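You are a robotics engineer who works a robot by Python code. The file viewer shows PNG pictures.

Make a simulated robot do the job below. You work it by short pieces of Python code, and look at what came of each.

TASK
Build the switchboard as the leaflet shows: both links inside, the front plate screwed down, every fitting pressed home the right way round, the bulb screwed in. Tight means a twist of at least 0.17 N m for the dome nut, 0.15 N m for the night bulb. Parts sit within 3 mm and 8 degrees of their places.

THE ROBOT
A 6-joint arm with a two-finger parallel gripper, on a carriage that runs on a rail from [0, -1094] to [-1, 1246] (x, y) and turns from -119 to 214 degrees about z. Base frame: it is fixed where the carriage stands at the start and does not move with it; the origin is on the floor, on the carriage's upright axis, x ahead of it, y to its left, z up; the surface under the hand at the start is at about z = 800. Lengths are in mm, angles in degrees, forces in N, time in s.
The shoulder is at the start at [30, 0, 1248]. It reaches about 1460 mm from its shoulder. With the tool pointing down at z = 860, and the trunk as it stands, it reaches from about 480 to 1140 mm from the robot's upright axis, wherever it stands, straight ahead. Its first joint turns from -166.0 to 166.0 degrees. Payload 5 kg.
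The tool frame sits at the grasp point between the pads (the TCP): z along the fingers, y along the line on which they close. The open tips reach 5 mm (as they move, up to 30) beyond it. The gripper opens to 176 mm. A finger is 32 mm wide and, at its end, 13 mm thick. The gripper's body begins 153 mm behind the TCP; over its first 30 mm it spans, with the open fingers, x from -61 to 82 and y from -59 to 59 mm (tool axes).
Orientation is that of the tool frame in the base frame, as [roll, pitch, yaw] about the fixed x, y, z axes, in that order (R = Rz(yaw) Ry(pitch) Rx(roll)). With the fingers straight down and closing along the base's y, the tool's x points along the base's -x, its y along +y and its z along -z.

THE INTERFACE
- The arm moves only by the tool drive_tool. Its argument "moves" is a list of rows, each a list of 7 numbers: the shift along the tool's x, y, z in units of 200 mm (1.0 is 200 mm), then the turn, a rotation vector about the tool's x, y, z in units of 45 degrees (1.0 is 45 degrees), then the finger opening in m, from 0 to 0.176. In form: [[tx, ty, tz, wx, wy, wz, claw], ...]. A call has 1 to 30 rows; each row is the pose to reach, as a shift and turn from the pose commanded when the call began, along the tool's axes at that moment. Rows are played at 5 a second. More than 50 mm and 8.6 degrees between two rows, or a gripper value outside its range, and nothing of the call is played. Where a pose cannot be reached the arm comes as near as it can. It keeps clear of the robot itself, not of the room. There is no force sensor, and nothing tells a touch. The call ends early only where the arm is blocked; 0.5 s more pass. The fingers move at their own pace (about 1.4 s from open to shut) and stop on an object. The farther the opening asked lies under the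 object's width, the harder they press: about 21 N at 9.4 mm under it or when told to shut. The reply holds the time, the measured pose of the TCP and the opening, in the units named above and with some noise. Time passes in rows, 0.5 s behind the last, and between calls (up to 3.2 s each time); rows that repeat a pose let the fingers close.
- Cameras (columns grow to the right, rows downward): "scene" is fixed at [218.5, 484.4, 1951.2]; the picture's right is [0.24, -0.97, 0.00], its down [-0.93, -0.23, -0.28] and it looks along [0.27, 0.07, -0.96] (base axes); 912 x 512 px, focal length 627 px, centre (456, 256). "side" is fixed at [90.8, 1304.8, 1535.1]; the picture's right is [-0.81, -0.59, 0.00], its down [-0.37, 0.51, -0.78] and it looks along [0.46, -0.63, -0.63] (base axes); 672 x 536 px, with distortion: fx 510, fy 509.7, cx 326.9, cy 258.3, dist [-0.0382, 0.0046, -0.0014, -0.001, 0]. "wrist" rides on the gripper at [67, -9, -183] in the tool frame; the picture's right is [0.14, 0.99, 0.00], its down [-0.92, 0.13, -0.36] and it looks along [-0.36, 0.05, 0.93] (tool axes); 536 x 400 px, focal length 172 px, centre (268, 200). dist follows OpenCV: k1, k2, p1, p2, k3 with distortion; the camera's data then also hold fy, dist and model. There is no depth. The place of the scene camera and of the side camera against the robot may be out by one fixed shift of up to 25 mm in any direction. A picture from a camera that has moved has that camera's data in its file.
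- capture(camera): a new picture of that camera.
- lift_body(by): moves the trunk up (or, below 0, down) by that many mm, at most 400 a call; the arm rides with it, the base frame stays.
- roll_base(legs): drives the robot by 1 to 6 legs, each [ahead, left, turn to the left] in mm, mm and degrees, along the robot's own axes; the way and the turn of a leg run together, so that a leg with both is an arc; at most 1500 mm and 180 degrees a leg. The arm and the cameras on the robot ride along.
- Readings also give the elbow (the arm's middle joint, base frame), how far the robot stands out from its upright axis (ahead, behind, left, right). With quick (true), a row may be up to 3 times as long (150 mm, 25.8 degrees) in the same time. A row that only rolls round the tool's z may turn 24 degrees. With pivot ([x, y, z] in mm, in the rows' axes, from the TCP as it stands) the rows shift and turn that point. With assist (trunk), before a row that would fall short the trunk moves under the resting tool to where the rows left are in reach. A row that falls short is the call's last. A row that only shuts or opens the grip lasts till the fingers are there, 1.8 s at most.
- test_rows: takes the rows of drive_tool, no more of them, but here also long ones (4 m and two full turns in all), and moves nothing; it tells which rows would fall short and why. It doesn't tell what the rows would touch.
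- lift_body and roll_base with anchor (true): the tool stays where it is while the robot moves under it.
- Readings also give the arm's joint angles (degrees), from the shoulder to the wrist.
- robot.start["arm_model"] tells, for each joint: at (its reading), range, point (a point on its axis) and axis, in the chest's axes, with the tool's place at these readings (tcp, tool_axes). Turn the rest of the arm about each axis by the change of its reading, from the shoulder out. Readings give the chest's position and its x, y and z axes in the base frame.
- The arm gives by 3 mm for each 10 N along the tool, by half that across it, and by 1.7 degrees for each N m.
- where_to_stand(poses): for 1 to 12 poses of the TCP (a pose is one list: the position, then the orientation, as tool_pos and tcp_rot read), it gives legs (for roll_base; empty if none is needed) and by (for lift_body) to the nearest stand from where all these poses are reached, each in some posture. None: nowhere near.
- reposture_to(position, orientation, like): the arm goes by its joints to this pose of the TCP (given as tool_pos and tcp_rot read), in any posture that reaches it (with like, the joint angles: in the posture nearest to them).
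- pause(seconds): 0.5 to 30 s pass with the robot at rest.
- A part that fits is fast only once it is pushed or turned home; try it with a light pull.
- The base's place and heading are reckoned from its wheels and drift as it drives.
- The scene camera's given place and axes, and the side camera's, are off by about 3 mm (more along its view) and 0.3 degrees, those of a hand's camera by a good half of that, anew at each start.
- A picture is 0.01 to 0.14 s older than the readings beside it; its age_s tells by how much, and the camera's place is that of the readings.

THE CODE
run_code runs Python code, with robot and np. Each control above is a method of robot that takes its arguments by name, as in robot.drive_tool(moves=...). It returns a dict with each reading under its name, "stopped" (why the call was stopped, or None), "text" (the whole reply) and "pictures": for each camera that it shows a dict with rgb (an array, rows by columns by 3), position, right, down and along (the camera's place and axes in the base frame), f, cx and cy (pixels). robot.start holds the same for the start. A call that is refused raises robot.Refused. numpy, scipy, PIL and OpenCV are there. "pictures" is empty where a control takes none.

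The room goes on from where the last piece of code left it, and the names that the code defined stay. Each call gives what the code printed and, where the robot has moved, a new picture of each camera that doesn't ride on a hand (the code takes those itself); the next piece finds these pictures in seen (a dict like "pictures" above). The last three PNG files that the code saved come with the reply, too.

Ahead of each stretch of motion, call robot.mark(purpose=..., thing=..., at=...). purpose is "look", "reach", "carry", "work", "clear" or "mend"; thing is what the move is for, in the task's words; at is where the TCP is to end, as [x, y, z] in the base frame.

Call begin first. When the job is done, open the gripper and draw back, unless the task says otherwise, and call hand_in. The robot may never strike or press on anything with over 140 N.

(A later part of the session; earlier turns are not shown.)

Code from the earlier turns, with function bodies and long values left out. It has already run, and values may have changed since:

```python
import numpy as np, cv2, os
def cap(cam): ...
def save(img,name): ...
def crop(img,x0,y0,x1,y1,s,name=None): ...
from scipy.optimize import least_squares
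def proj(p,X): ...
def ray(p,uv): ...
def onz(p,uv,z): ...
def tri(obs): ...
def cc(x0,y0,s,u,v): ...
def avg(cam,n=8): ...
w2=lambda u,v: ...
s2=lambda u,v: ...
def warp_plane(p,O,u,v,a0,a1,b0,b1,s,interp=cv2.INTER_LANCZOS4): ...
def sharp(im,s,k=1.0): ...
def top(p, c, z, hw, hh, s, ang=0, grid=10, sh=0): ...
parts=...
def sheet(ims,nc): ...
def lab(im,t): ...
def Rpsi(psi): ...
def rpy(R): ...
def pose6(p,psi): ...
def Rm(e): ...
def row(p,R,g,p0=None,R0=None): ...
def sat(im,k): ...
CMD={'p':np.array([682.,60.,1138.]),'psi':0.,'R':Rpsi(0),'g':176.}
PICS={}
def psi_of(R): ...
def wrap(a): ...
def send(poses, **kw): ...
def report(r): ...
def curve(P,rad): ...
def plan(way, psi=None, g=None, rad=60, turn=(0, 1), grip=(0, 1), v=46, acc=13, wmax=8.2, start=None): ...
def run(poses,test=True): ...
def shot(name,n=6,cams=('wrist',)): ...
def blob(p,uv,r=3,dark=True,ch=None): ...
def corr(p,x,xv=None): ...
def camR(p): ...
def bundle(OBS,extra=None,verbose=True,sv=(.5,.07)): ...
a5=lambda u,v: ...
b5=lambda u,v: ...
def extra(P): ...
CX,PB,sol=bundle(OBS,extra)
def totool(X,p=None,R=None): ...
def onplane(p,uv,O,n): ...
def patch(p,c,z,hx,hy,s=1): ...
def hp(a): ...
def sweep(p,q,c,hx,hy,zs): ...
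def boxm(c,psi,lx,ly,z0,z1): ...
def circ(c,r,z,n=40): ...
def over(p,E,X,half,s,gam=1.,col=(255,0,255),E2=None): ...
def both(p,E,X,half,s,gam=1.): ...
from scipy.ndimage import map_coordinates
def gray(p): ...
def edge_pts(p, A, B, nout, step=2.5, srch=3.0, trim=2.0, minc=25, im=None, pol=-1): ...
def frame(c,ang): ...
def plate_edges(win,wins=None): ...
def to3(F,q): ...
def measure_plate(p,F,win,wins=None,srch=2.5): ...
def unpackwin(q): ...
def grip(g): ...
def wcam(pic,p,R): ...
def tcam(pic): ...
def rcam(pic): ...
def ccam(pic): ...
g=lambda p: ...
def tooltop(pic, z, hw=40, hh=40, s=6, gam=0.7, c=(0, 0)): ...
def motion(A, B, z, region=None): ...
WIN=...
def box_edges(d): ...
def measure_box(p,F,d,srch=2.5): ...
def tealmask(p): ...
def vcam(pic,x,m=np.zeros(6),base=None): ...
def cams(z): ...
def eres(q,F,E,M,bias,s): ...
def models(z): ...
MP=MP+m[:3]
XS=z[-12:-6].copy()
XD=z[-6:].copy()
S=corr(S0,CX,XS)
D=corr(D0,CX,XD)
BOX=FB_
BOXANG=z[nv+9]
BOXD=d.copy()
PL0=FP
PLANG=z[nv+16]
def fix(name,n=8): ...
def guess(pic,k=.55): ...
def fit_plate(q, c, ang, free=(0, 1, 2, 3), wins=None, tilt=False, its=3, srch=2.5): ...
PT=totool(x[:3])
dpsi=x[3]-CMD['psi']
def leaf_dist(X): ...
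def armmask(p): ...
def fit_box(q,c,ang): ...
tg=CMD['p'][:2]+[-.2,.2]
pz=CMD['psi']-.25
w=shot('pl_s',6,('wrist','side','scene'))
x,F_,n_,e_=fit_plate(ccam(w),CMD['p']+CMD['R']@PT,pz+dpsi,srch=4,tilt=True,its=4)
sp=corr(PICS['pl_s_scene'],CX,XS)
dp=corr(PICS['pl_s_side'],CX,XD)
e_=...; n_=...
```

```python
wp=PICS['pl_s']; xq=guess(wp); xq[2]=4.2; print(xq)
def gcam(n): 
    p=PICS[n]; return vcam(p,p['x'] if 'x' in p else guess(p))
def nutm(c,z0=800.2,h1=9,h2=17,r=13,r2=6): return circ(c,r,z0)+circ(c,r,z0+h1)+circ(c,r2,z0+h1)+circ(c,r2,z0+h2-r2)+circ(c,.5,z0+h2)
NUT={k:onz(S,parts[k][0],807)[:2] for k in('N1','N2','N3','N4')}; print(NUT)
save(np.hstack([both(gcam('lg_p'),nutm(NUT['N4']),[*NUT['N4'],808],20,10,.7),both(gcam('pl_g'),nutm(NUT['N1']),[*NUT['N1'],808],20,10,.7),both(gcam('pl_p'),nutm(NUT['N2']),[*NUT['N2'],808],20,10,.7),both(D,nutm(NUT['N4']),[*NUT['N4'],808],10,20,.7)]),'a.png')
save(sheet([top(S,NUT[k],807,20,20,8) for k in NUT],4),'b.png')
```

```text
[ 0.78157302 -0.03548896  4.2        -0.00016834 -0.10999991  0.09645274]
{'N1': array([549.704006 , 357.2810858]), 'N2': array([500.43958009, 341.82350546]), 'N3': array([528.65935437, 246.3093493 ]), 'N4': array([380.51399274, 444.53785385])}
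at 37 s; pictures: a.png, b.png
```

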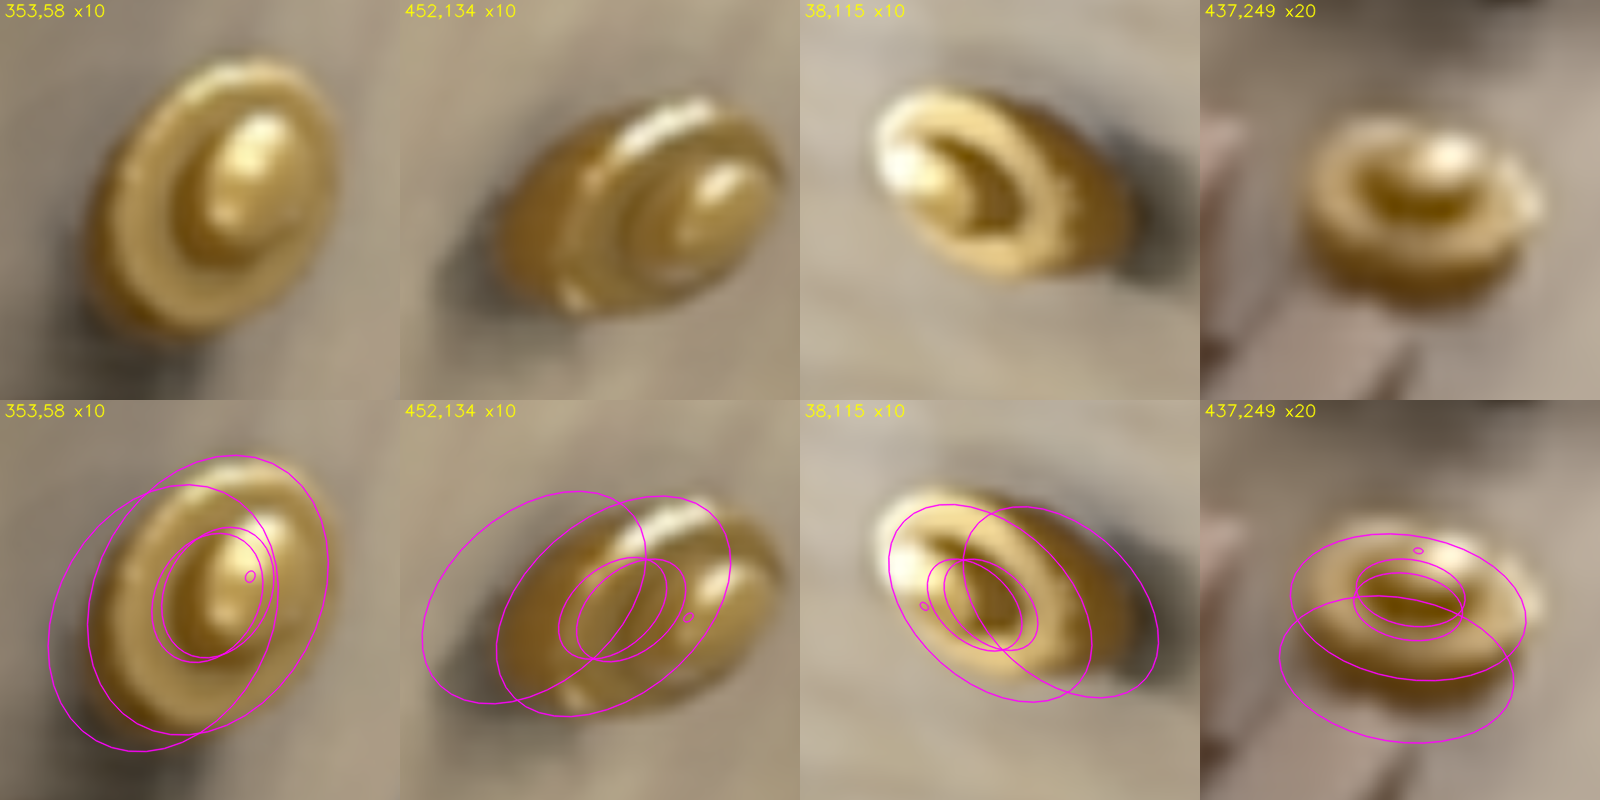

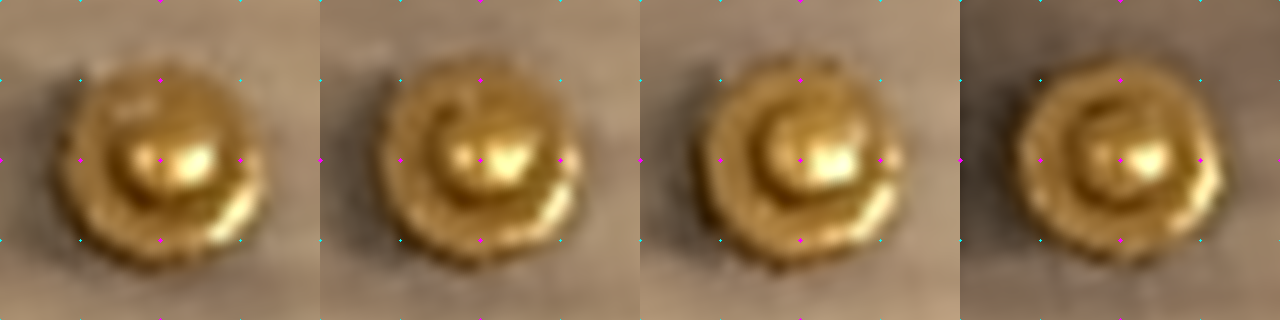

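```python
gp=gcam('pl_g'); gh=gcam('pl_h'); gq=gcam('pl_p'); g4=gcam('lg_p')
rows=[]
for zz in (804,808,812):
    rows+=[lab(top(g(q),NUT[k],zz,25,25,5),'%s z%d'%(k,zz)) for q,k in((gh,'N1'),(gq,'N1'),(S,'N1'),(g4,'N4'),(S,'N4'),(D,'N4'))]
save(sheet(rows,6),'a.png')
```

```text
at 37 s; pictures: a.png
```

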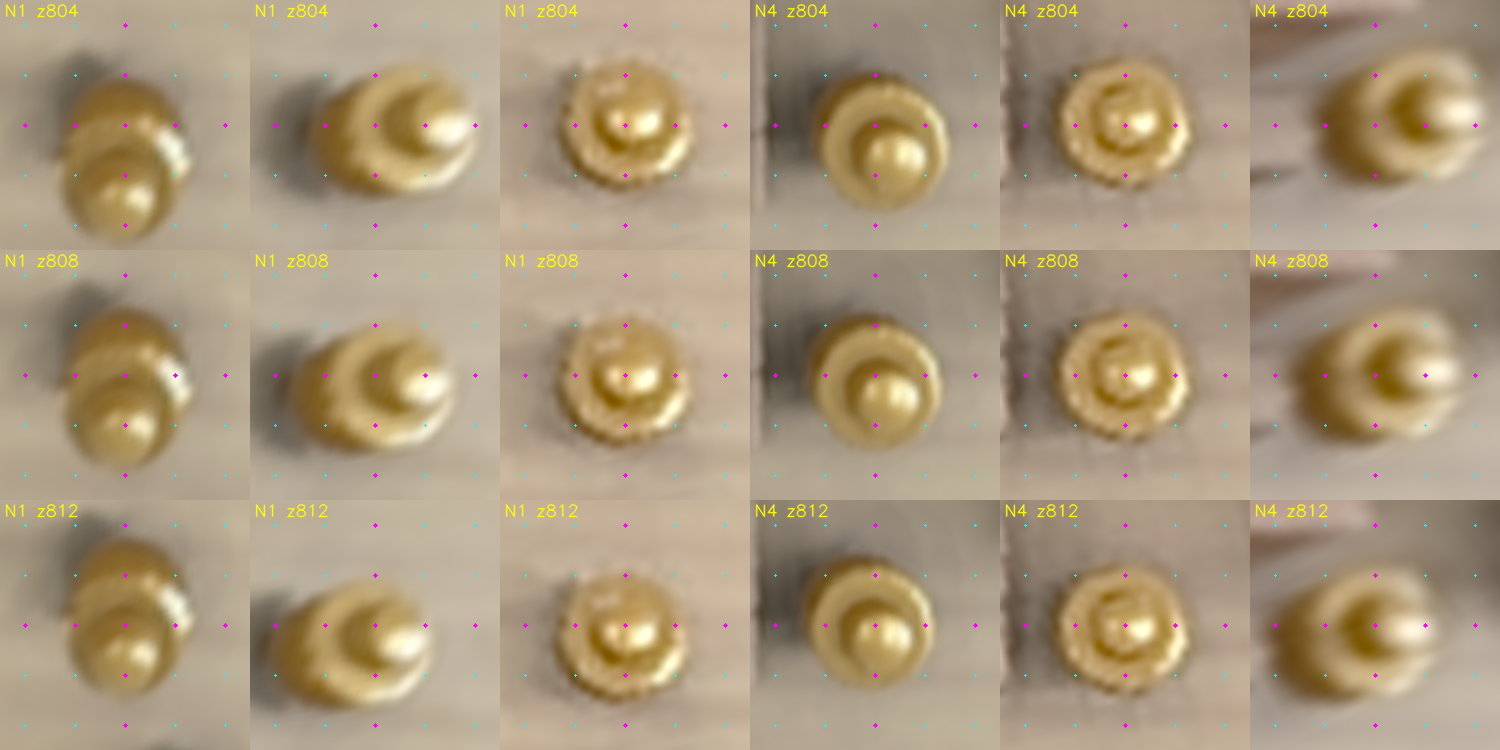

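```python
NUT={'N1':np.array([547.7,357.6]),'N2':np.array([498.7,342.1]),'N3':np.array([526.8,246.8]),'N4':np.array([380.0,444.9])}
PLC=np.array([494.5,644.0,849.2]); PLA=0.06; PLF=frame(PLC,PLA)
def locate(pic,x0=None,wins=None,free=(0,1,2,3,4,5),its=3,srch=3.,prior=True):
    # true tool pose offset (base axes) from the plate's edges
    if 'mask' not in pic: pic['mask']=tealmask(pic)
    gray(pic); x0=guess(pic) if x0 is None else np.array(x0,float); x=x0.copy(); EP=plate_edges(WIN,wins); fr=list(free)
    for it in range(its):
        M=measure_plate(vcam(pic,x),PLF,WIN,wins,srch=srch if it==0 else 1.6)
        def f(y):
            xx=x.copy(); xx[fr]=y
            return np.r_[eres(vcam(pic,xx),PLF,EP,M,.42,.35),(xx-x0)/[2,2,2,.08,.08,.3]]
        s=least_squares(f,x[fr],loss='cauchy'); x[fr]=s.x
    pic['x']=x; q=vcam(pic,x); q['n']=len(s.fun)-6; q['e']=np.median(np.abs(s.fun[:-6])); q['x']=x
    print('located',x.round(2),q['n'],round(q['e'],2)); return q
q=locate(wp,x0=[.5,-1.5,3.8,0,0,.1])
ims=[]
for c in((146,-96),(-146,-96),(146,96),(-146,96)):
    X=to3(PLF,c)[0]; ims.append(over(q,circ(X,3,849.2)+circ(X,3,855.5)+circ(X,2,858.2),X+[0,0,4],12,16,.8))
for c in((146,-96),(-146,-96),(146,96),(-146,96)):
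    X=to3(PLF,c)[0]; ims.append(top(g(S),X,856,12,12,16,grid=3))
save(sheet(ims,4),'a.png')
```

```text
located [ 0.51 -1.5   3.44 -0.22 -0.06  0.11] 308 0.28
at 37 s; pictures: a.png
```

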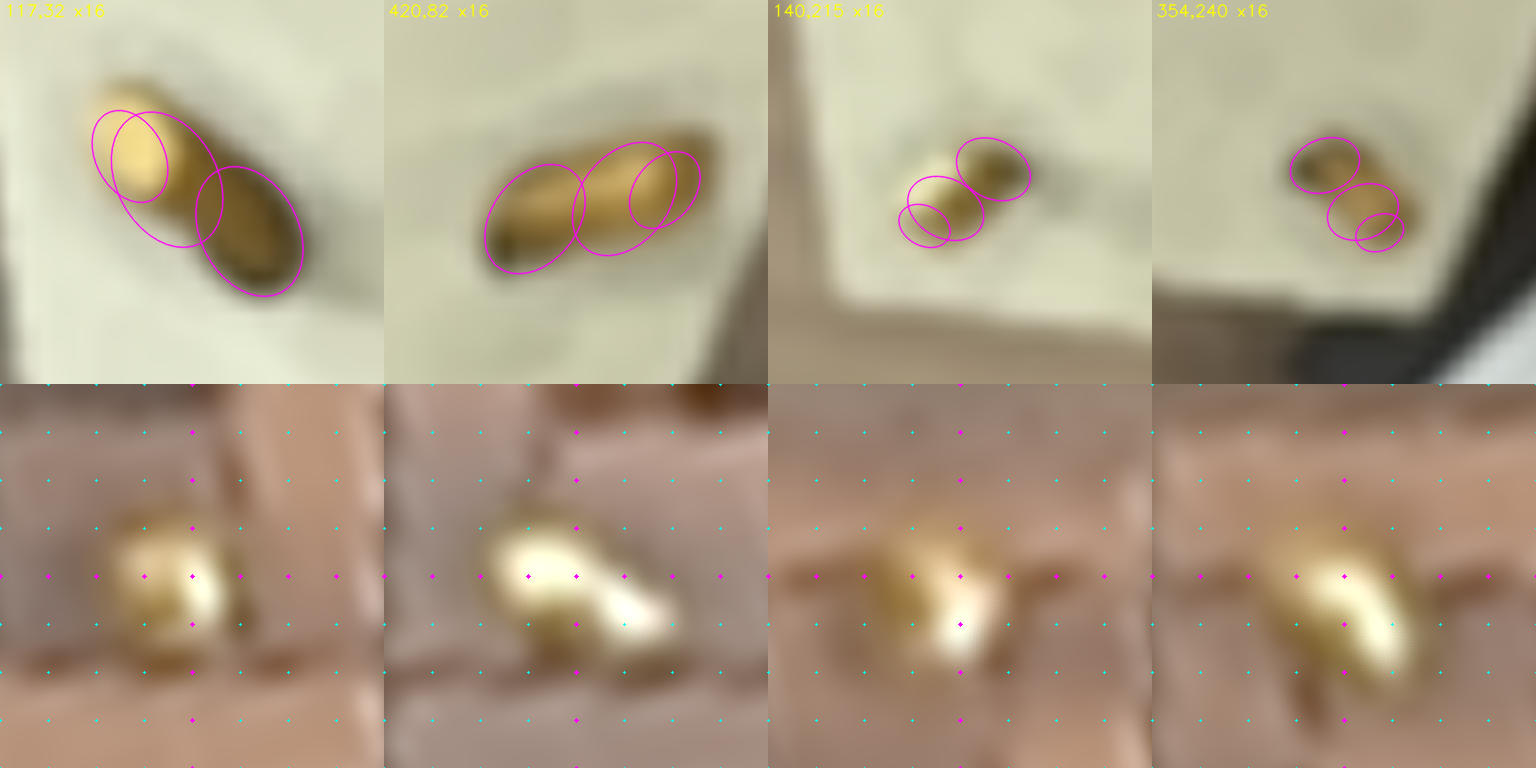

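```python
robot.mark(purpose='clear',thing='front plate',at=[*CMD['p'][:2],869])
run([(np.r_[CMD['p'][:2],869.],CMD['psi'],0),(np.r_[CMD['p'][:2],869.],CMD['psi'],37),(np.r_[CMD['p'][:2],869.],CMD['psi'],37)])
tg=NUT['N1']; p0=CMD['p']
robot.mark(purpose='reach',thing='dome nut',at=[*tg,833.5])
ps=plan([[p0[0],p0[1],925],[*tg,915],[*tg,833.5]],psi=100,rad=[30,50],turn=(.1,.84)); print(len(ps))
r=run(ps)
w=shot('n1_g',6); crop(w['rgb'],0,0,536,340,3,'a.png'); save(tooltop(w,833.5-812,hw=30,hh=30,s=10),'b.png')
```

```text
t=38.3 cmd [522.4 643.7 869. ] -0.2 err [-0.8  0.7 -1.1] [0.1  0.1  0.08] gap 36.3 q7 52.8 
19
t=42.6 cmd [547.7 357.6 833.5] 100.0 err [ 0.8 -0.5 -0.1] [0.1  0.02 0.  ] gap 36.3 q7 -66.6
at 43 s; pictures: scene, side, a.png, b.png
```

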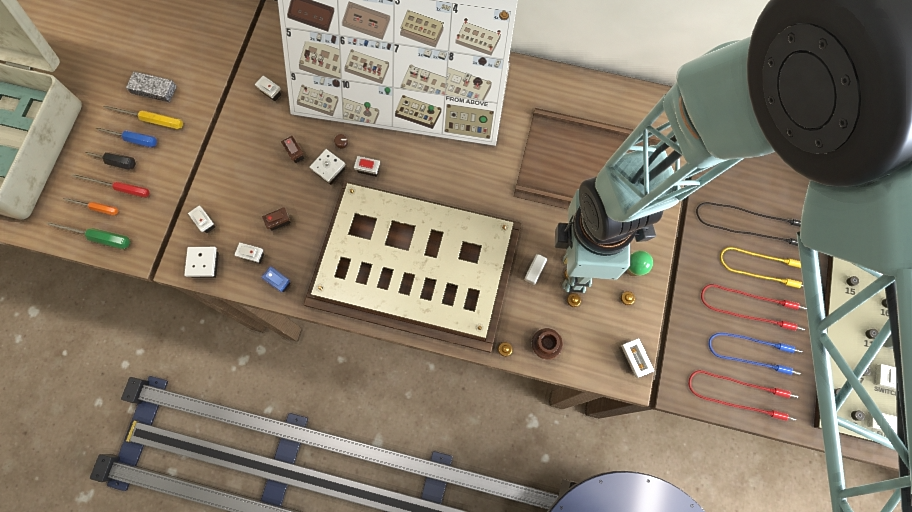

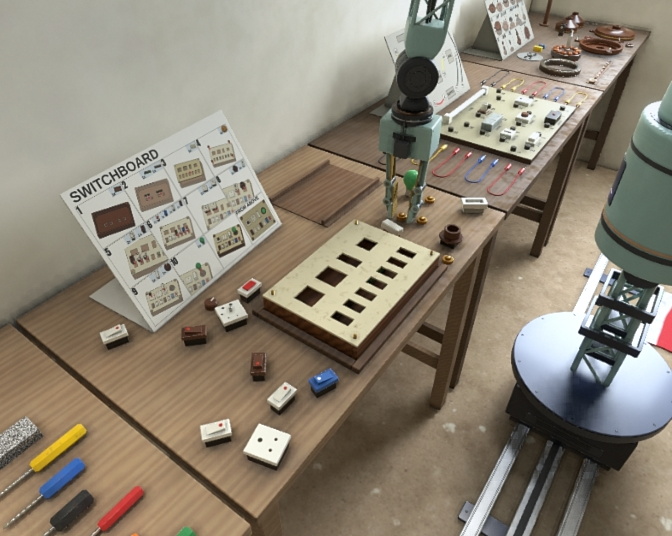

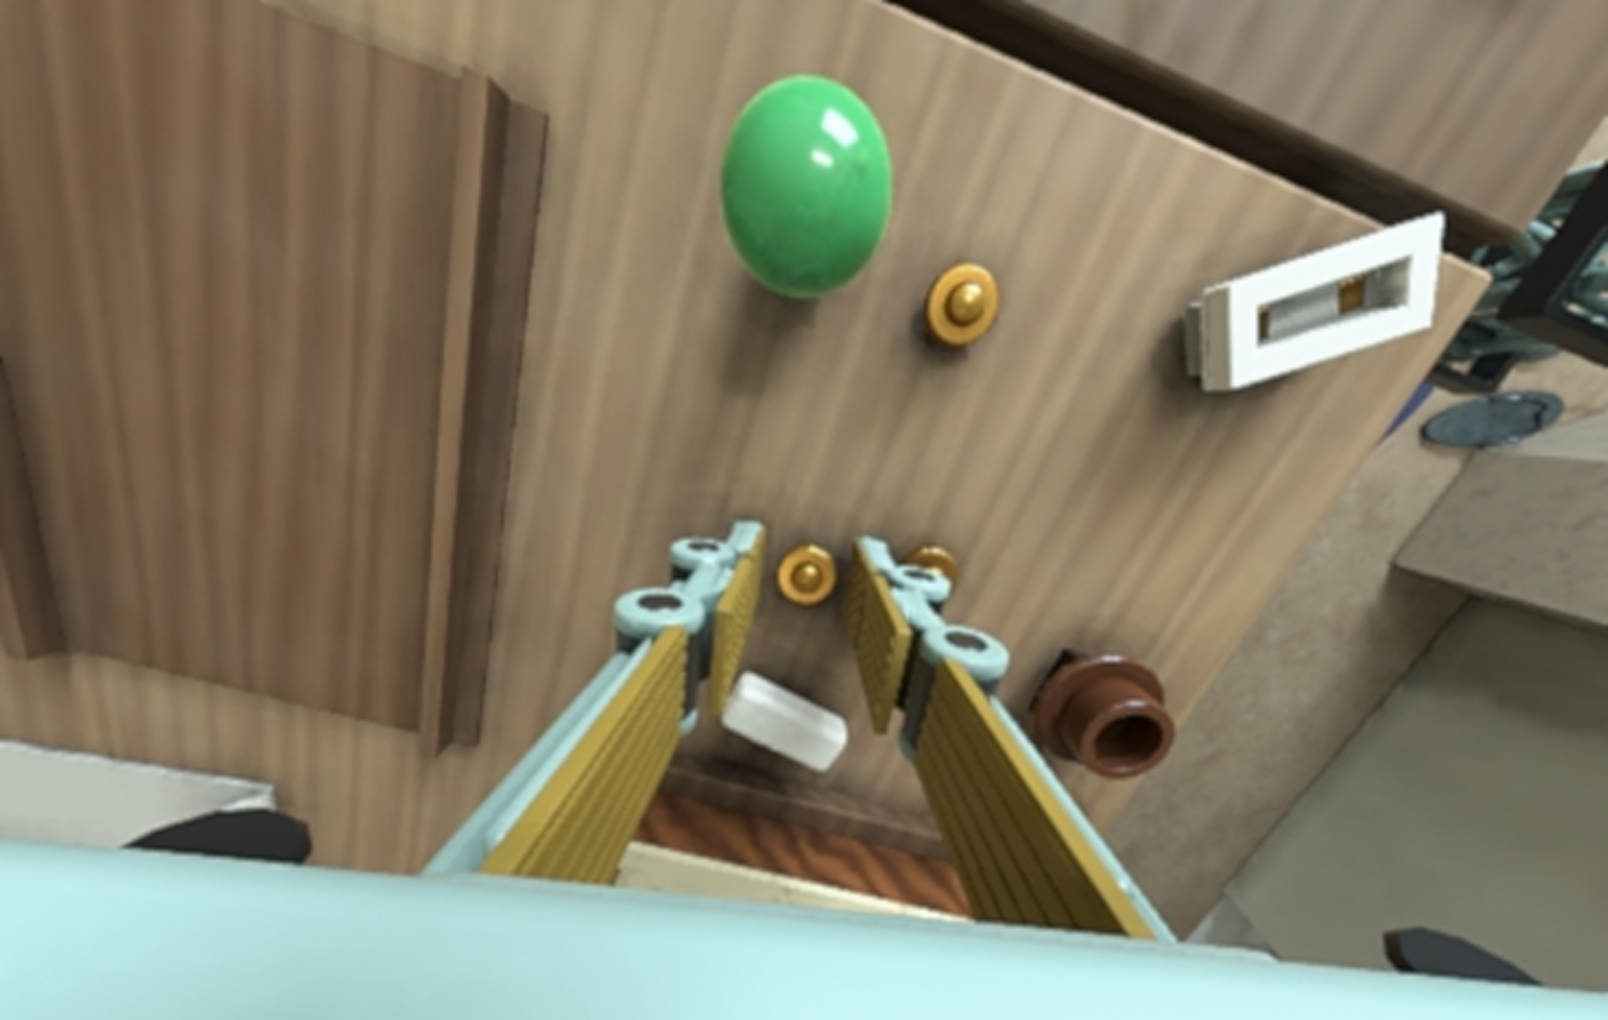

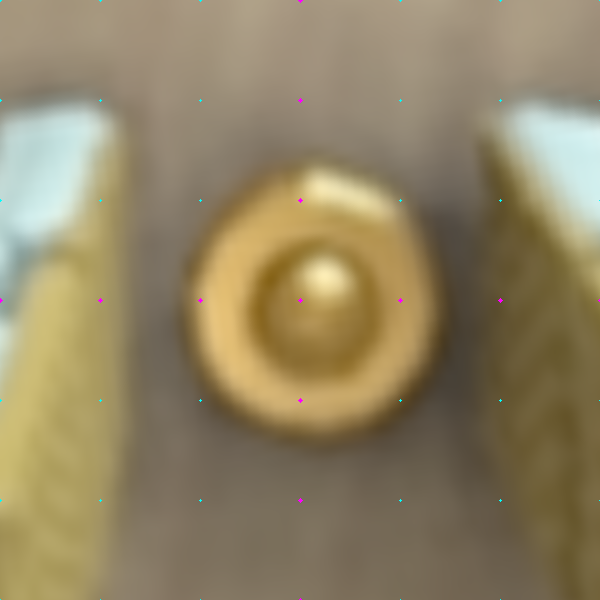

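```python
def fit_circle(q,c,r,im,arc=110,pol=-1,srch=3.,minc=6,free_r=False,toward=False):
    # circle in the plane z=c[2] of q's frame; uses the arc facing away from the camera
    c=np.array(c,float); r0=r
    for it in range(4):
        d=(c-q['position'])[:2]*(-1 if toward else 1); a0=np.arctan2(d[1],d[0]); an=a0+np.radians(np.arange(-arc,arc+1,5)); U=[];NN=[];AA=[]
        for a in an:
            n3=np.array([np.cos(a),np.sin(a),0]); u0,u1,u2=proj(q,[c+r*n3,c+(r+1)*n3,c+r*n3+.5*np.array([-n3[1],n3[0],0])])
            t=(u2-u0)/np.linalg.norm(u2-u0); n=np.array([-t[1],t[0]]); n*=np.sign(n@(u1-u0))
            s=np.arange(-srch-2,srch+2.01,.25); pts_=u0+s[:,None]*n-.5
            pr=map_coordinates(im,[pts_[:,1],pts_[:,0]],order=1); g_=pol*(pr[2:]-pr[:-2])/.5; sg=s[1:-1]
            j=np.argmax(np.where(np.abs(sg)<=srch,g_,-1e9))
            if g_[j]<minc: continue
            wt=np.clip(g_-.35*g_[j],0,None)*(np.abs(sg-sg[j])<=1.5); U.append(u0+n*(wt@sg)/wt.sum()); NN.append(n); AA.append(a)
        U=np.array(U);NN=np.array(NN);AA=np.array(AA)
        def f(y):
            rr=y[2] if free_r else r0
            return ((U-proj(q,np.c_[y[0]+rr*np.cos(AA),y[1]+rr*np.sin(AA),np.full(len(AA),c[2])]))*NN).sum(1)/.3
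        s_=least_squares(f,np.r_[c[:2],r],loss='cauchy'); c[:2]=s_.x[:2]; r=s_.x[2] if free_r else r0; srch=2.
    return c,r,len(U),np.median(np.abs(s_.fun))
def yel(p): return p['rgb'][...,0]-p['rgb'][...,2]
print(fit_circle(tcam(w),[-.8,1.5,21.5],12.5,yel(w),free_r=True))
def nut_in_tool(w,zt):
    c,r,n,e=fit_circle(tcam(w),[0,0,zt],12.5,yel(w),srch=4.,arc=100); print('nut',c.round(2),n,round(e,2)); return c
c=nut_in_tool(w,21.5)
def centre_and_grip(c,gp=0,y0=.4):
    p=CMD['p']+CMD['R']@np.r_[c[0],c[1]-y0,0]
    return send([(p,CMD['psi'],CMD['g']),(p,CMD['psi'],gp)])
centre_and_grip(c)
w=shot('n1_c',4); print(fit_circle(tcam(w),[0,0,21.5],12.5,yel(w),arc=55))
STUD={k:to3(PLF,c)[0][:2]+[-.6,.4] for k,c in (('NR',(146,-96)),('NL',(-146,-96)),('FR',(146,96)),('FL',(-146,96)))}; print(STUD)
save(tooltop(w,21.5,hw=30,hh=30,s=10),'b.png')
```

```text
(array([-0.96323145,  1.37578119, 21.5       ]), np.float64(11.871801546502308), 45, np.float64(0.10624116945163949))
nut [-0.21  1.22 21.5 ] 41 0.52
t=43.5 cmd [546.9 357.7 833.5] 100.0 err [-0.2  0.4  1.6] [0.1  0.02 0.  ] gap 23.0 q7 -66.3 
(array([ 0.9626395 ,  0.19883288, 21.5       ]), 12.5, 23, np.float64(0.46937031067462703))
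{'NR': array([398.05294345, 498.29954911]), 'NL': array([397.74716182, 790.299389  ]), 'FR': array([590.05283818, 498.500611  ]), 'FL': array([589.74705655, 790.50045089])}
at 44 s; pictures: scene, side, b.png
```

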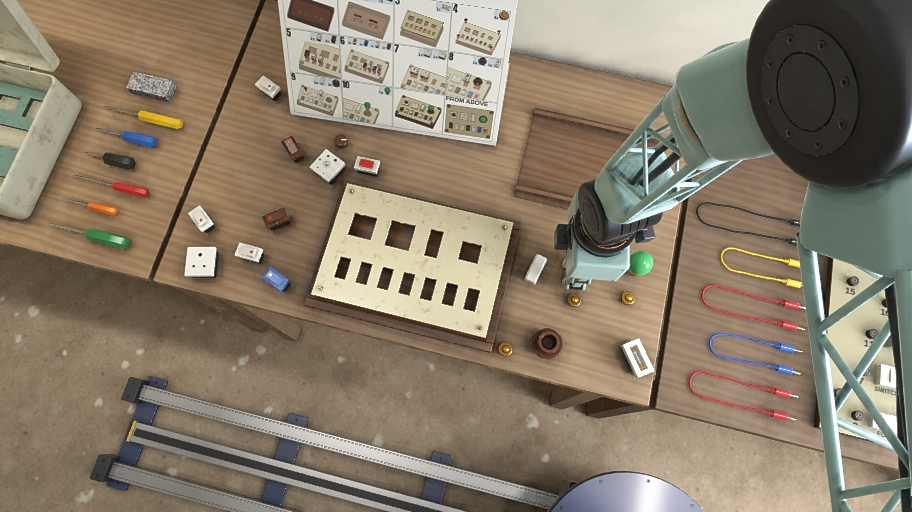

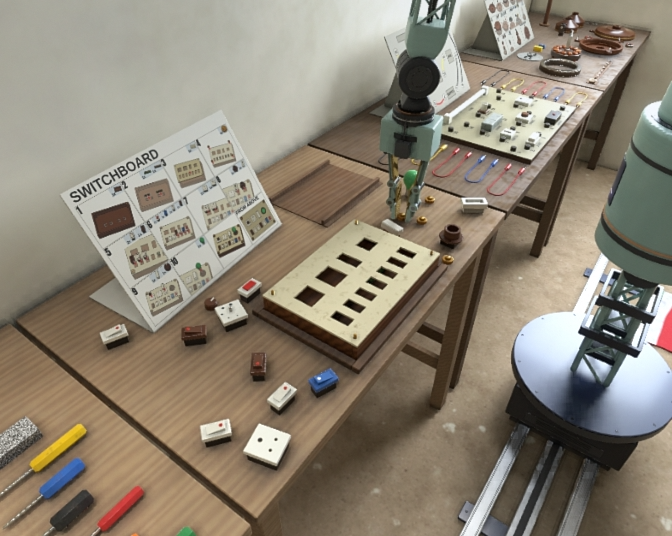

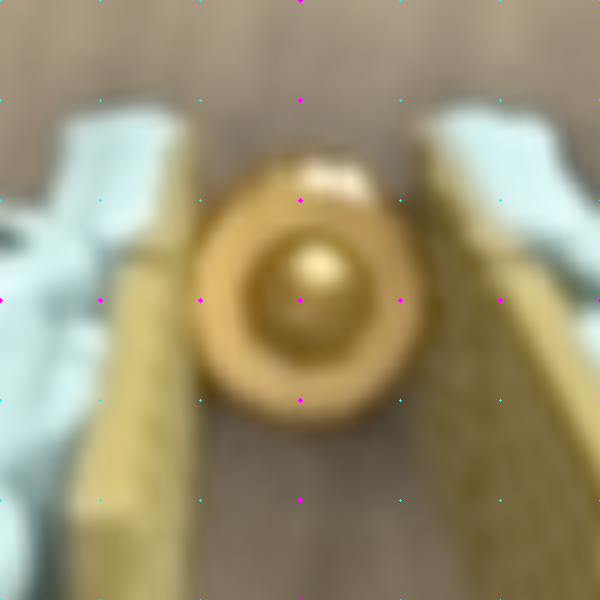

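```python
MP=MP+[0,-.45,0]
def nut_in_tool(w,zt,arc=100):
    c,r,n,e=fit_circle(tcam(w),[0,0,zt],11.9,yel(w),srch=4.,arc=arc); print('nut',c.round(2),n,round(e,2)); return c
def centre_and_grip(c,gp=0):
    p=CMD['p']+CMD['R']@np.r_[c[0],c[1],0]
    return send([(p,CMD['psi'],CMD['g']),(p,CMD['psi'],gp)])
cn=nut_in_tool(w,21.5,55)
def az(p): return np.degrees(np.arctan2(p[1]-BASEY,p[0]))
BASEY=0.
tg=STUD['FR']; p0=CMD['p']; pz=az(tg)+166
robot.mark(purpose='carry',thing='dome nut',at=[*tg,891])
ps=plan([[p0[0],p0[1],912],[*tg,912],[*tg,895]],psi=pz,rad=[45,16],turn=(.08,.95)); print(len(ps))
r=run(ps)
w=shot('n1_p',6); crop(w['rgb'],0,0,536,340,3,'a.png')
q=locate(w); cn=nut_in_tool(w,21.5,55)
print((q['tp']+q['tR']@np.r_[cn[:2],33.3]).round(2),STUD['FR'])
```

```text
nut [ 0.29 -0.17 21.5 ] 23 0.26
17
t=47.4 cmd [590.1 498.5 895. ] 206.2 err [0.7 1.4 2.1] [ 0.31 -0.18  0.01] gap 23.0 q7 -164.7 
located [ 0.16 -0.7   1.49  0.23 -0.22  0.11] 224 0.34
nut [ 0.74 -0.17 21.5 ] 23 0.7
[590.92 498.41 863.19] [590.05283818 498.500611  ]
at 47 s; pictures: scene, side, a.png
```

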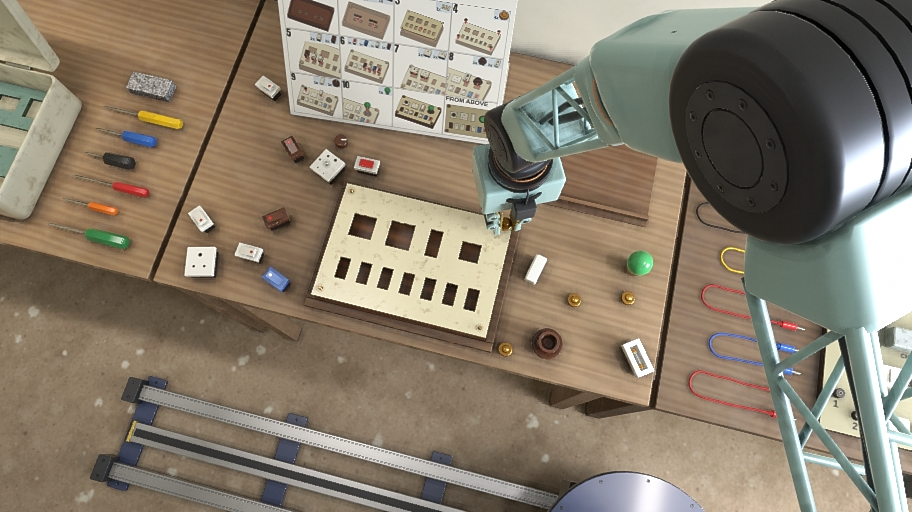

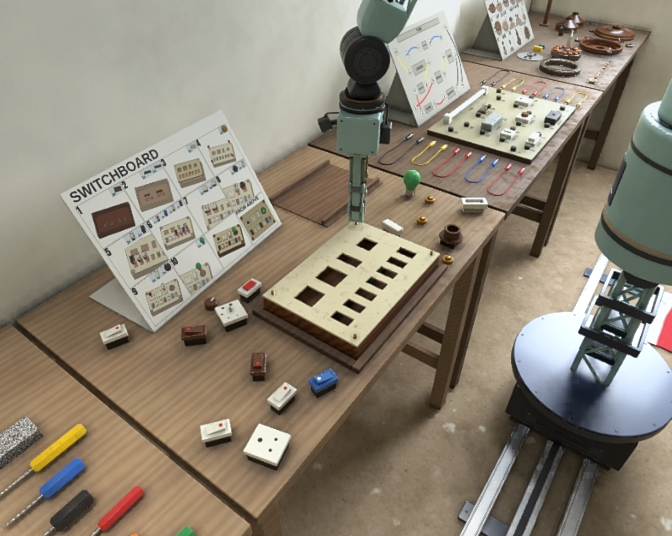

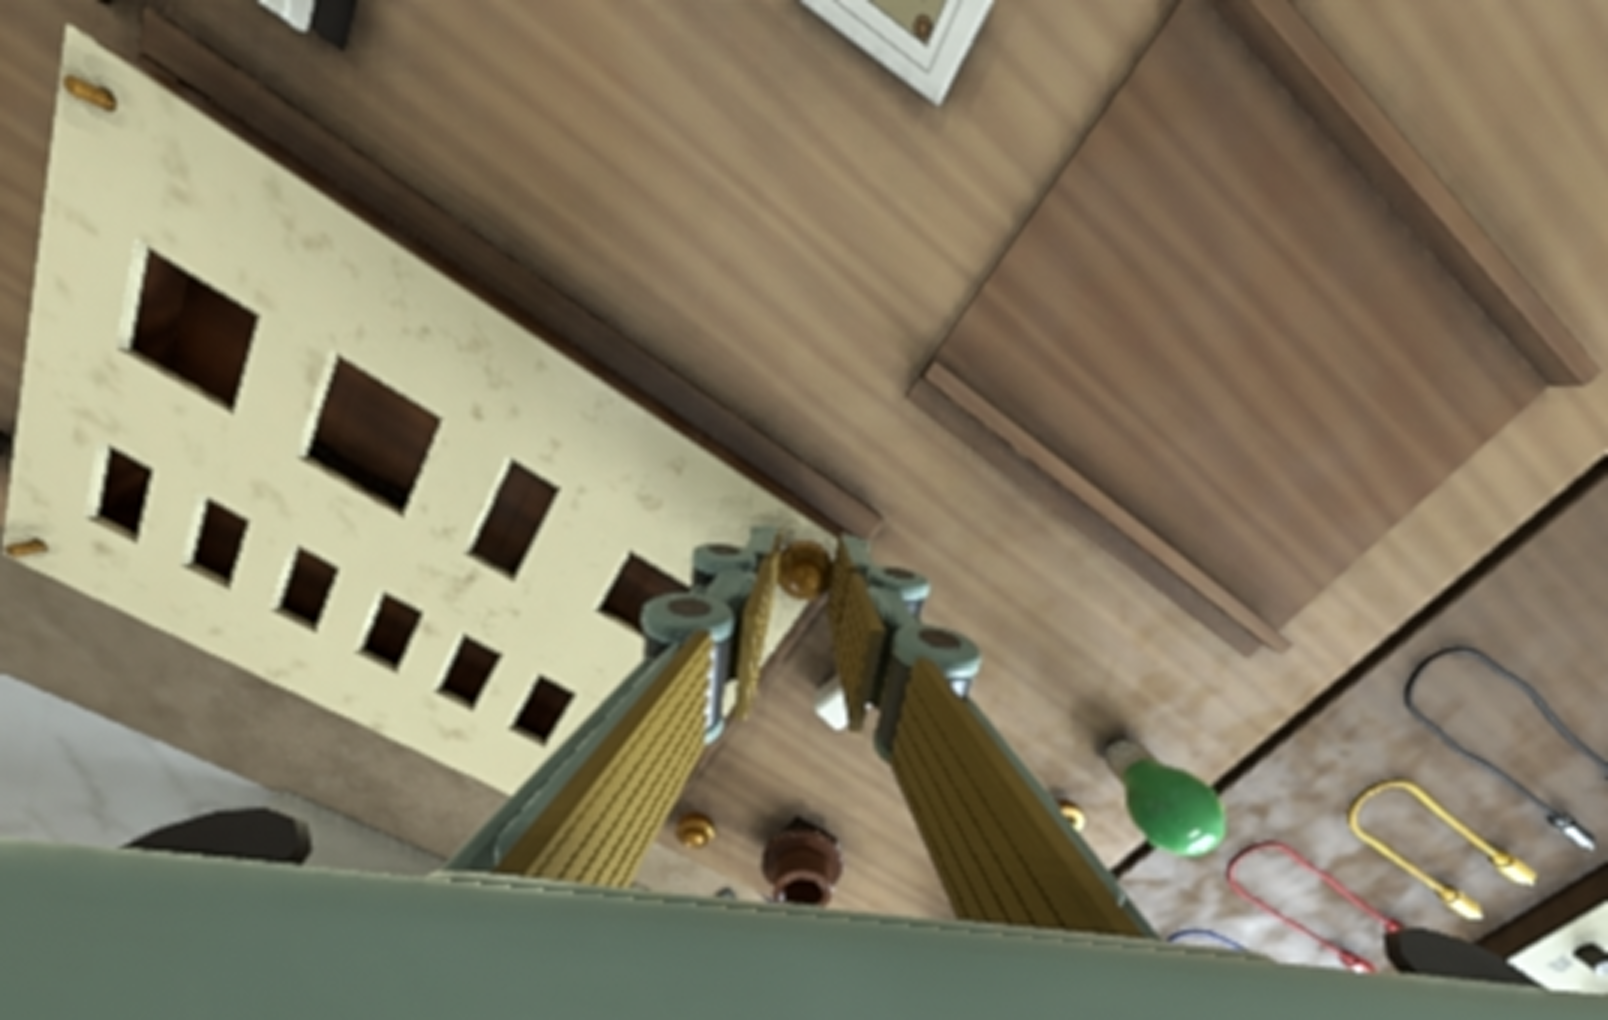

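```python
tg=CMD['p'][:2]+[-.45,.3]
r=run([(np.r_[tg,z_],pz,0) for z_ in (893,890.5,888,886)])
w=shot('n1_d',4); q=locate(w,x0=guess(w,1)*[.5,.5,1,.5,.5,.5]); print(q['tp'].round(2)); cn=nut_in_tool(w,21.5,55)
save(tooltop(w,21.5,hw=30,hh=30,s=10),'b.png')
```

```text
t=48.5 cmd [589.6 498.8 886. ] 206.2 err [0.9 0.4 1.2] [ 0.36 -0.27 -0.09] gap 23.0 q7 -164.6 
located [ 0.7  -0.13  1.36  0.22 -0.34  0.12] 218 0.34
[590.3  498.67 887.36]
nut [ 1.16 -0.65 21.5 ] 23 0.43
at 49 s; pictures: scene, side, b.png
```

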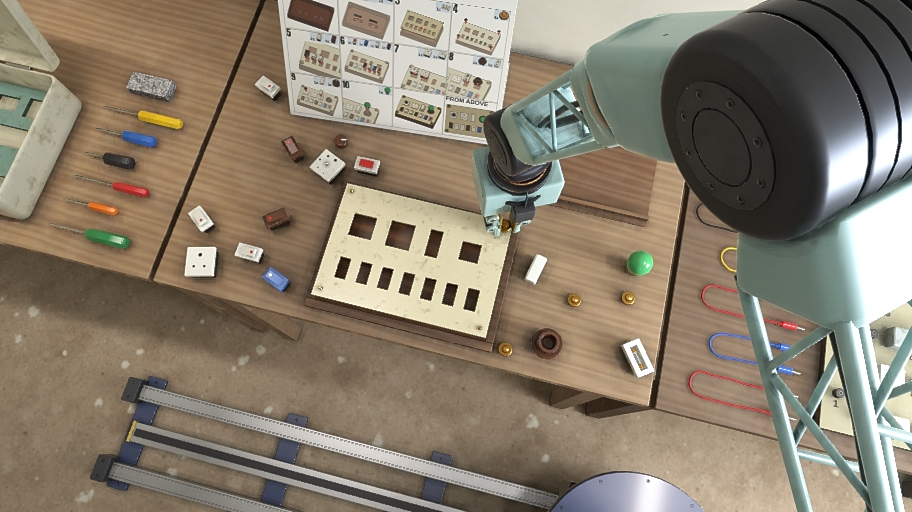

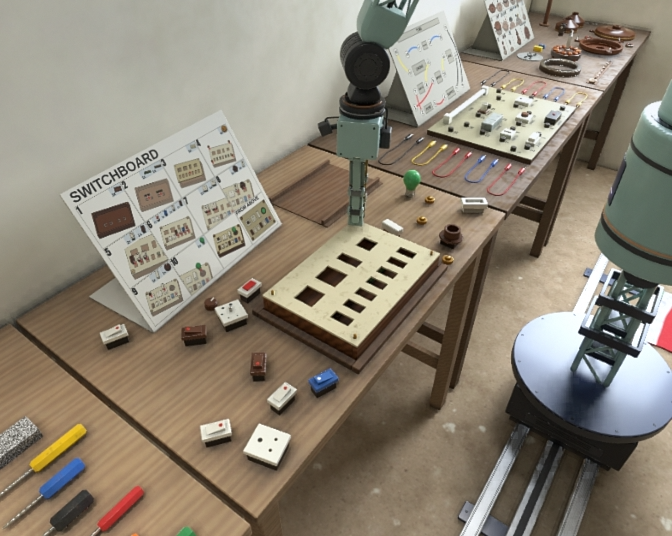

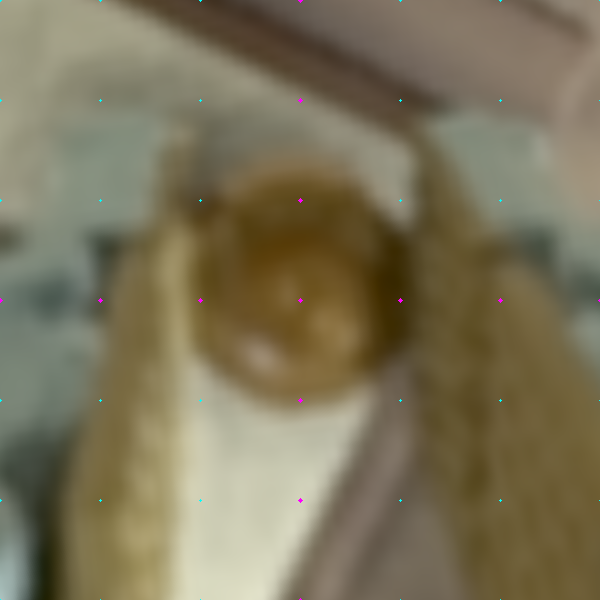

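```python
robot.mark(purpose='work',thing='dome nut',at=[*tg,882.5])
r=run([(np.r_[tg,z_],pz,0) for z_ in (884,882.3)])
w=shot('n1_d2',4); q=locate(w,x0=q['x']+[0,0,1,0,0,0]); print(q['tp'].round(2)); cn=nut_in_tool(w,21.5,55)
print(motion(PICS['n1_d'],w,835))
save(np.hstack([tooltop(PICS['n1_d'],21.5,hw=30,hh=30,s=10),tooltop(w,21.5,hw=30,hh=30,s=10)]),'b.png')
```

```text
t=49.1 cmd [589.6 498.8 882.3] 206.2 err [0.9 0.5 4.8] [ 0.27 -0.32 -0.09] gap 23.0 q7 -164.4 
located [ 0.69 -0.11  5.02  0.23 -0.33  0.09] 219 0.34
[590.29 498.69 887.32]
nut [ 1.2  -0.93 21.5 ] 23 0.97
(array([-0.01,  0.01, -0.03,  0.01,  0.02, -0.03]), 124, np.float64(0.5))
at 49 s; pictures: scene, side, b.png
```

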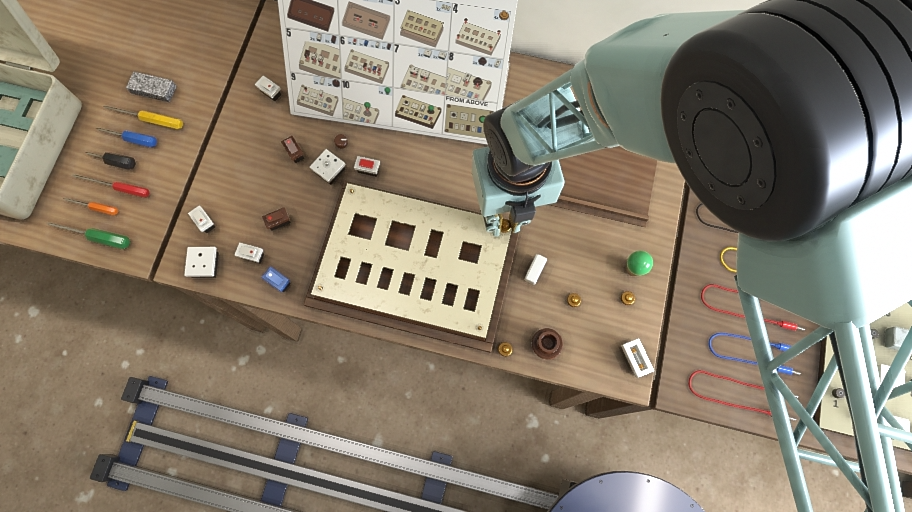

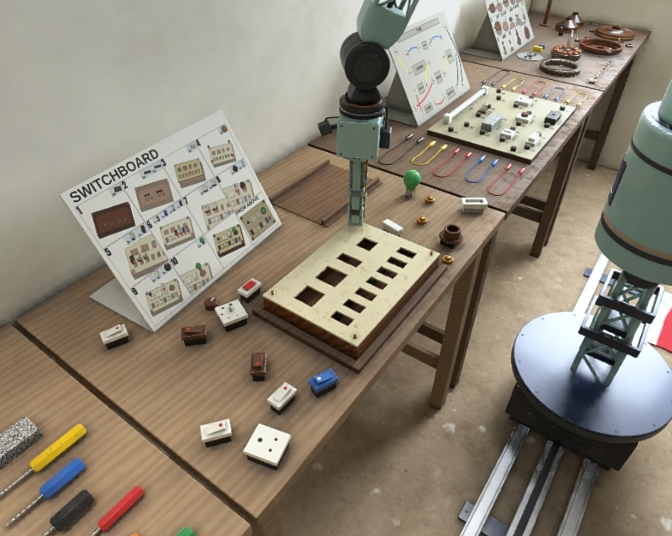

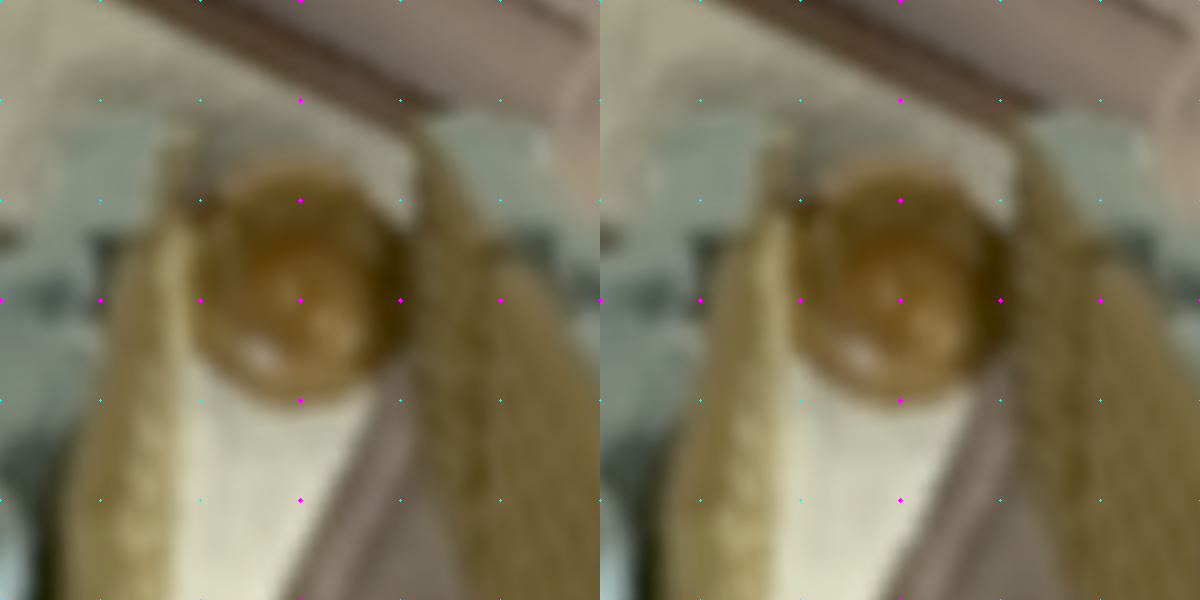

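```python
def roll(da,step=23.5,g_=None):
    n=int(np.ceil(abs(da)/step+.8)); wt=np.ones(n)
    if n>2: wt[0]=wt[-1]=.6
    a=CMD['psi']+da*np.cumsum(wt)/wt.sum(); g_=CMD['g'] if g_ is None else g_
    poses=[(CMD['p'].copy(),x_,g_) for x_ in a]
    # rotation vectors are given unwrapped so that a roll may pass 180 degrees
    rows=[[0,0,0,0,0,float(-(x_-CMD['psi'])/45),g_/1000] for x_ in a]
    r=robot.drive_tool(moves=rows)
    CMD.update(psi=float(a[-1]),R=Rpsi(a[-1]),g=float(g_)); return report(r)
def state(name,**kw):
    w=shot(name,4); x0=guess(w); x0[2]=w['read']['tool_pos'][2]-w['cmd']['p'][2]
    q=locate(w,x0=x0,srch=4,**kw); print('   true tcp',q['tp'].round(2),'twist',q['x'][5].round(2)); return w,q
r=roll(-166)
w,q=state('n1_t1'); crop(w['rgb'],0,0,536,340,2,'a.png')
```

```text
t=51.5 cmd [589.6 498.8 882.3] 40.2 err [0.1 0.4 3.7] [ 0.28 -0.02 -0.09] gap 23.0 q7 1.3 
located [ 1.21  0.03  3.66 -0.   -0.24  0.3 ] 234 0.25
   true tcp [590.81 498.84 885.96] twist 0.3
at 51 s; pictures: scene, side, a.png
```

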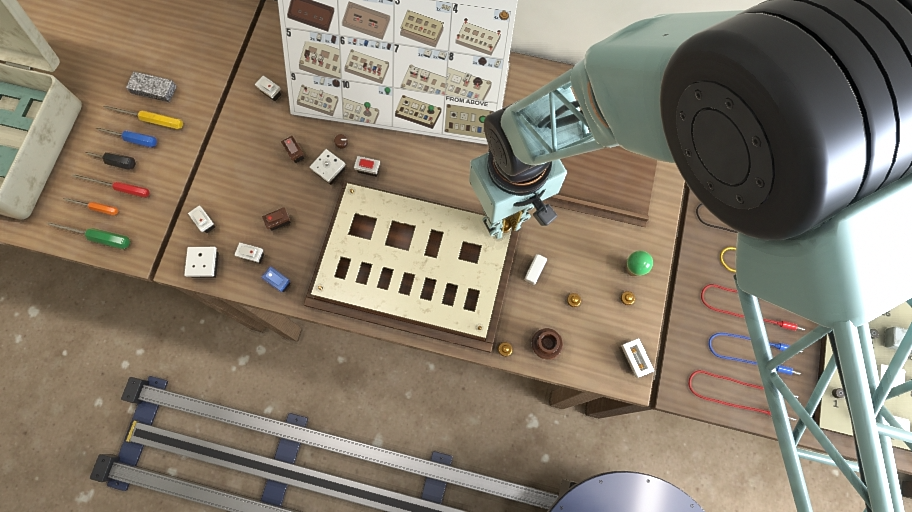

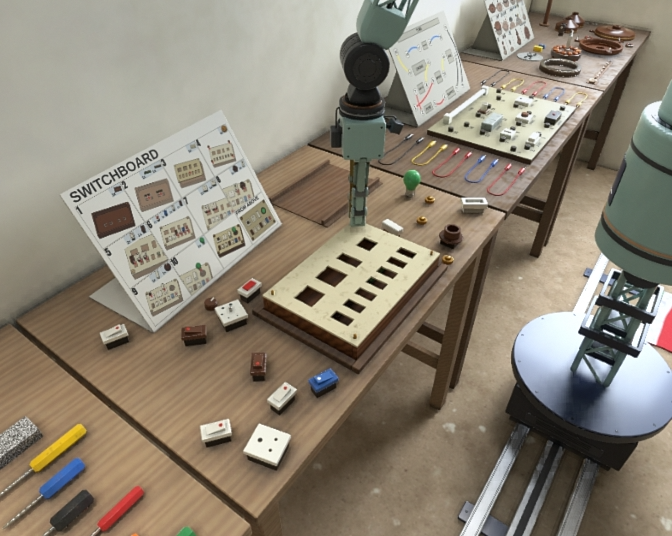

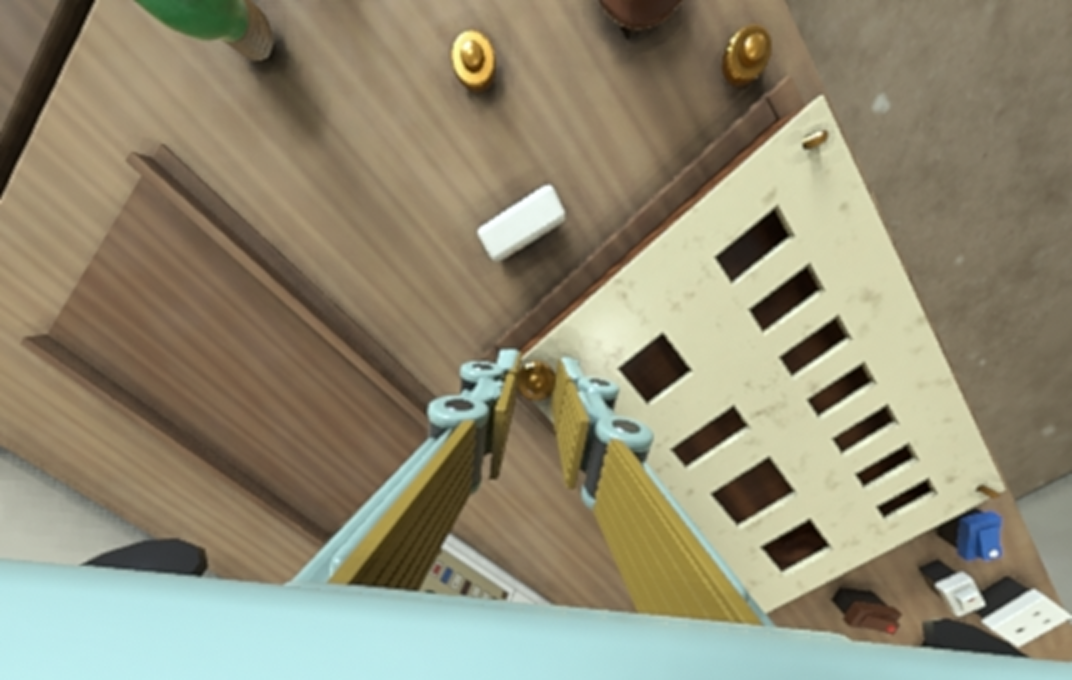

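```python
r=roll(-167)
w,q=state('n1_t2'); crop(w['rgb'],0,0,536,340,2,'a.png'); print(nut_in_tool(w,21.5,55))
save(np.hstack([tooltop(PICS['n1_t1'],21.5,hw=30,hh=30,s=10),tooltop(w,21.5,hw=30,hh=30,s=10)]),'b.png')
```

```text
t=53.8 cmd [589.6 498.8 882.3] -126.8 err [0.1 1.2 1.5] [ 0.38 -0.16 -0.09] gap 23.0 q7 168.2 
located [ 0.67 -0.16  1.88  0.32 -0.17  0.41] 272 0.32
   true tcp [590.28 498.64 884.18] twist 0.41
nut [-0.39  1.06 21.5 ] 23 0.53
[-0.39152333  1.06319317 21.5       ]
at 54 s; pictures: scene, side, a.png, b.png
```

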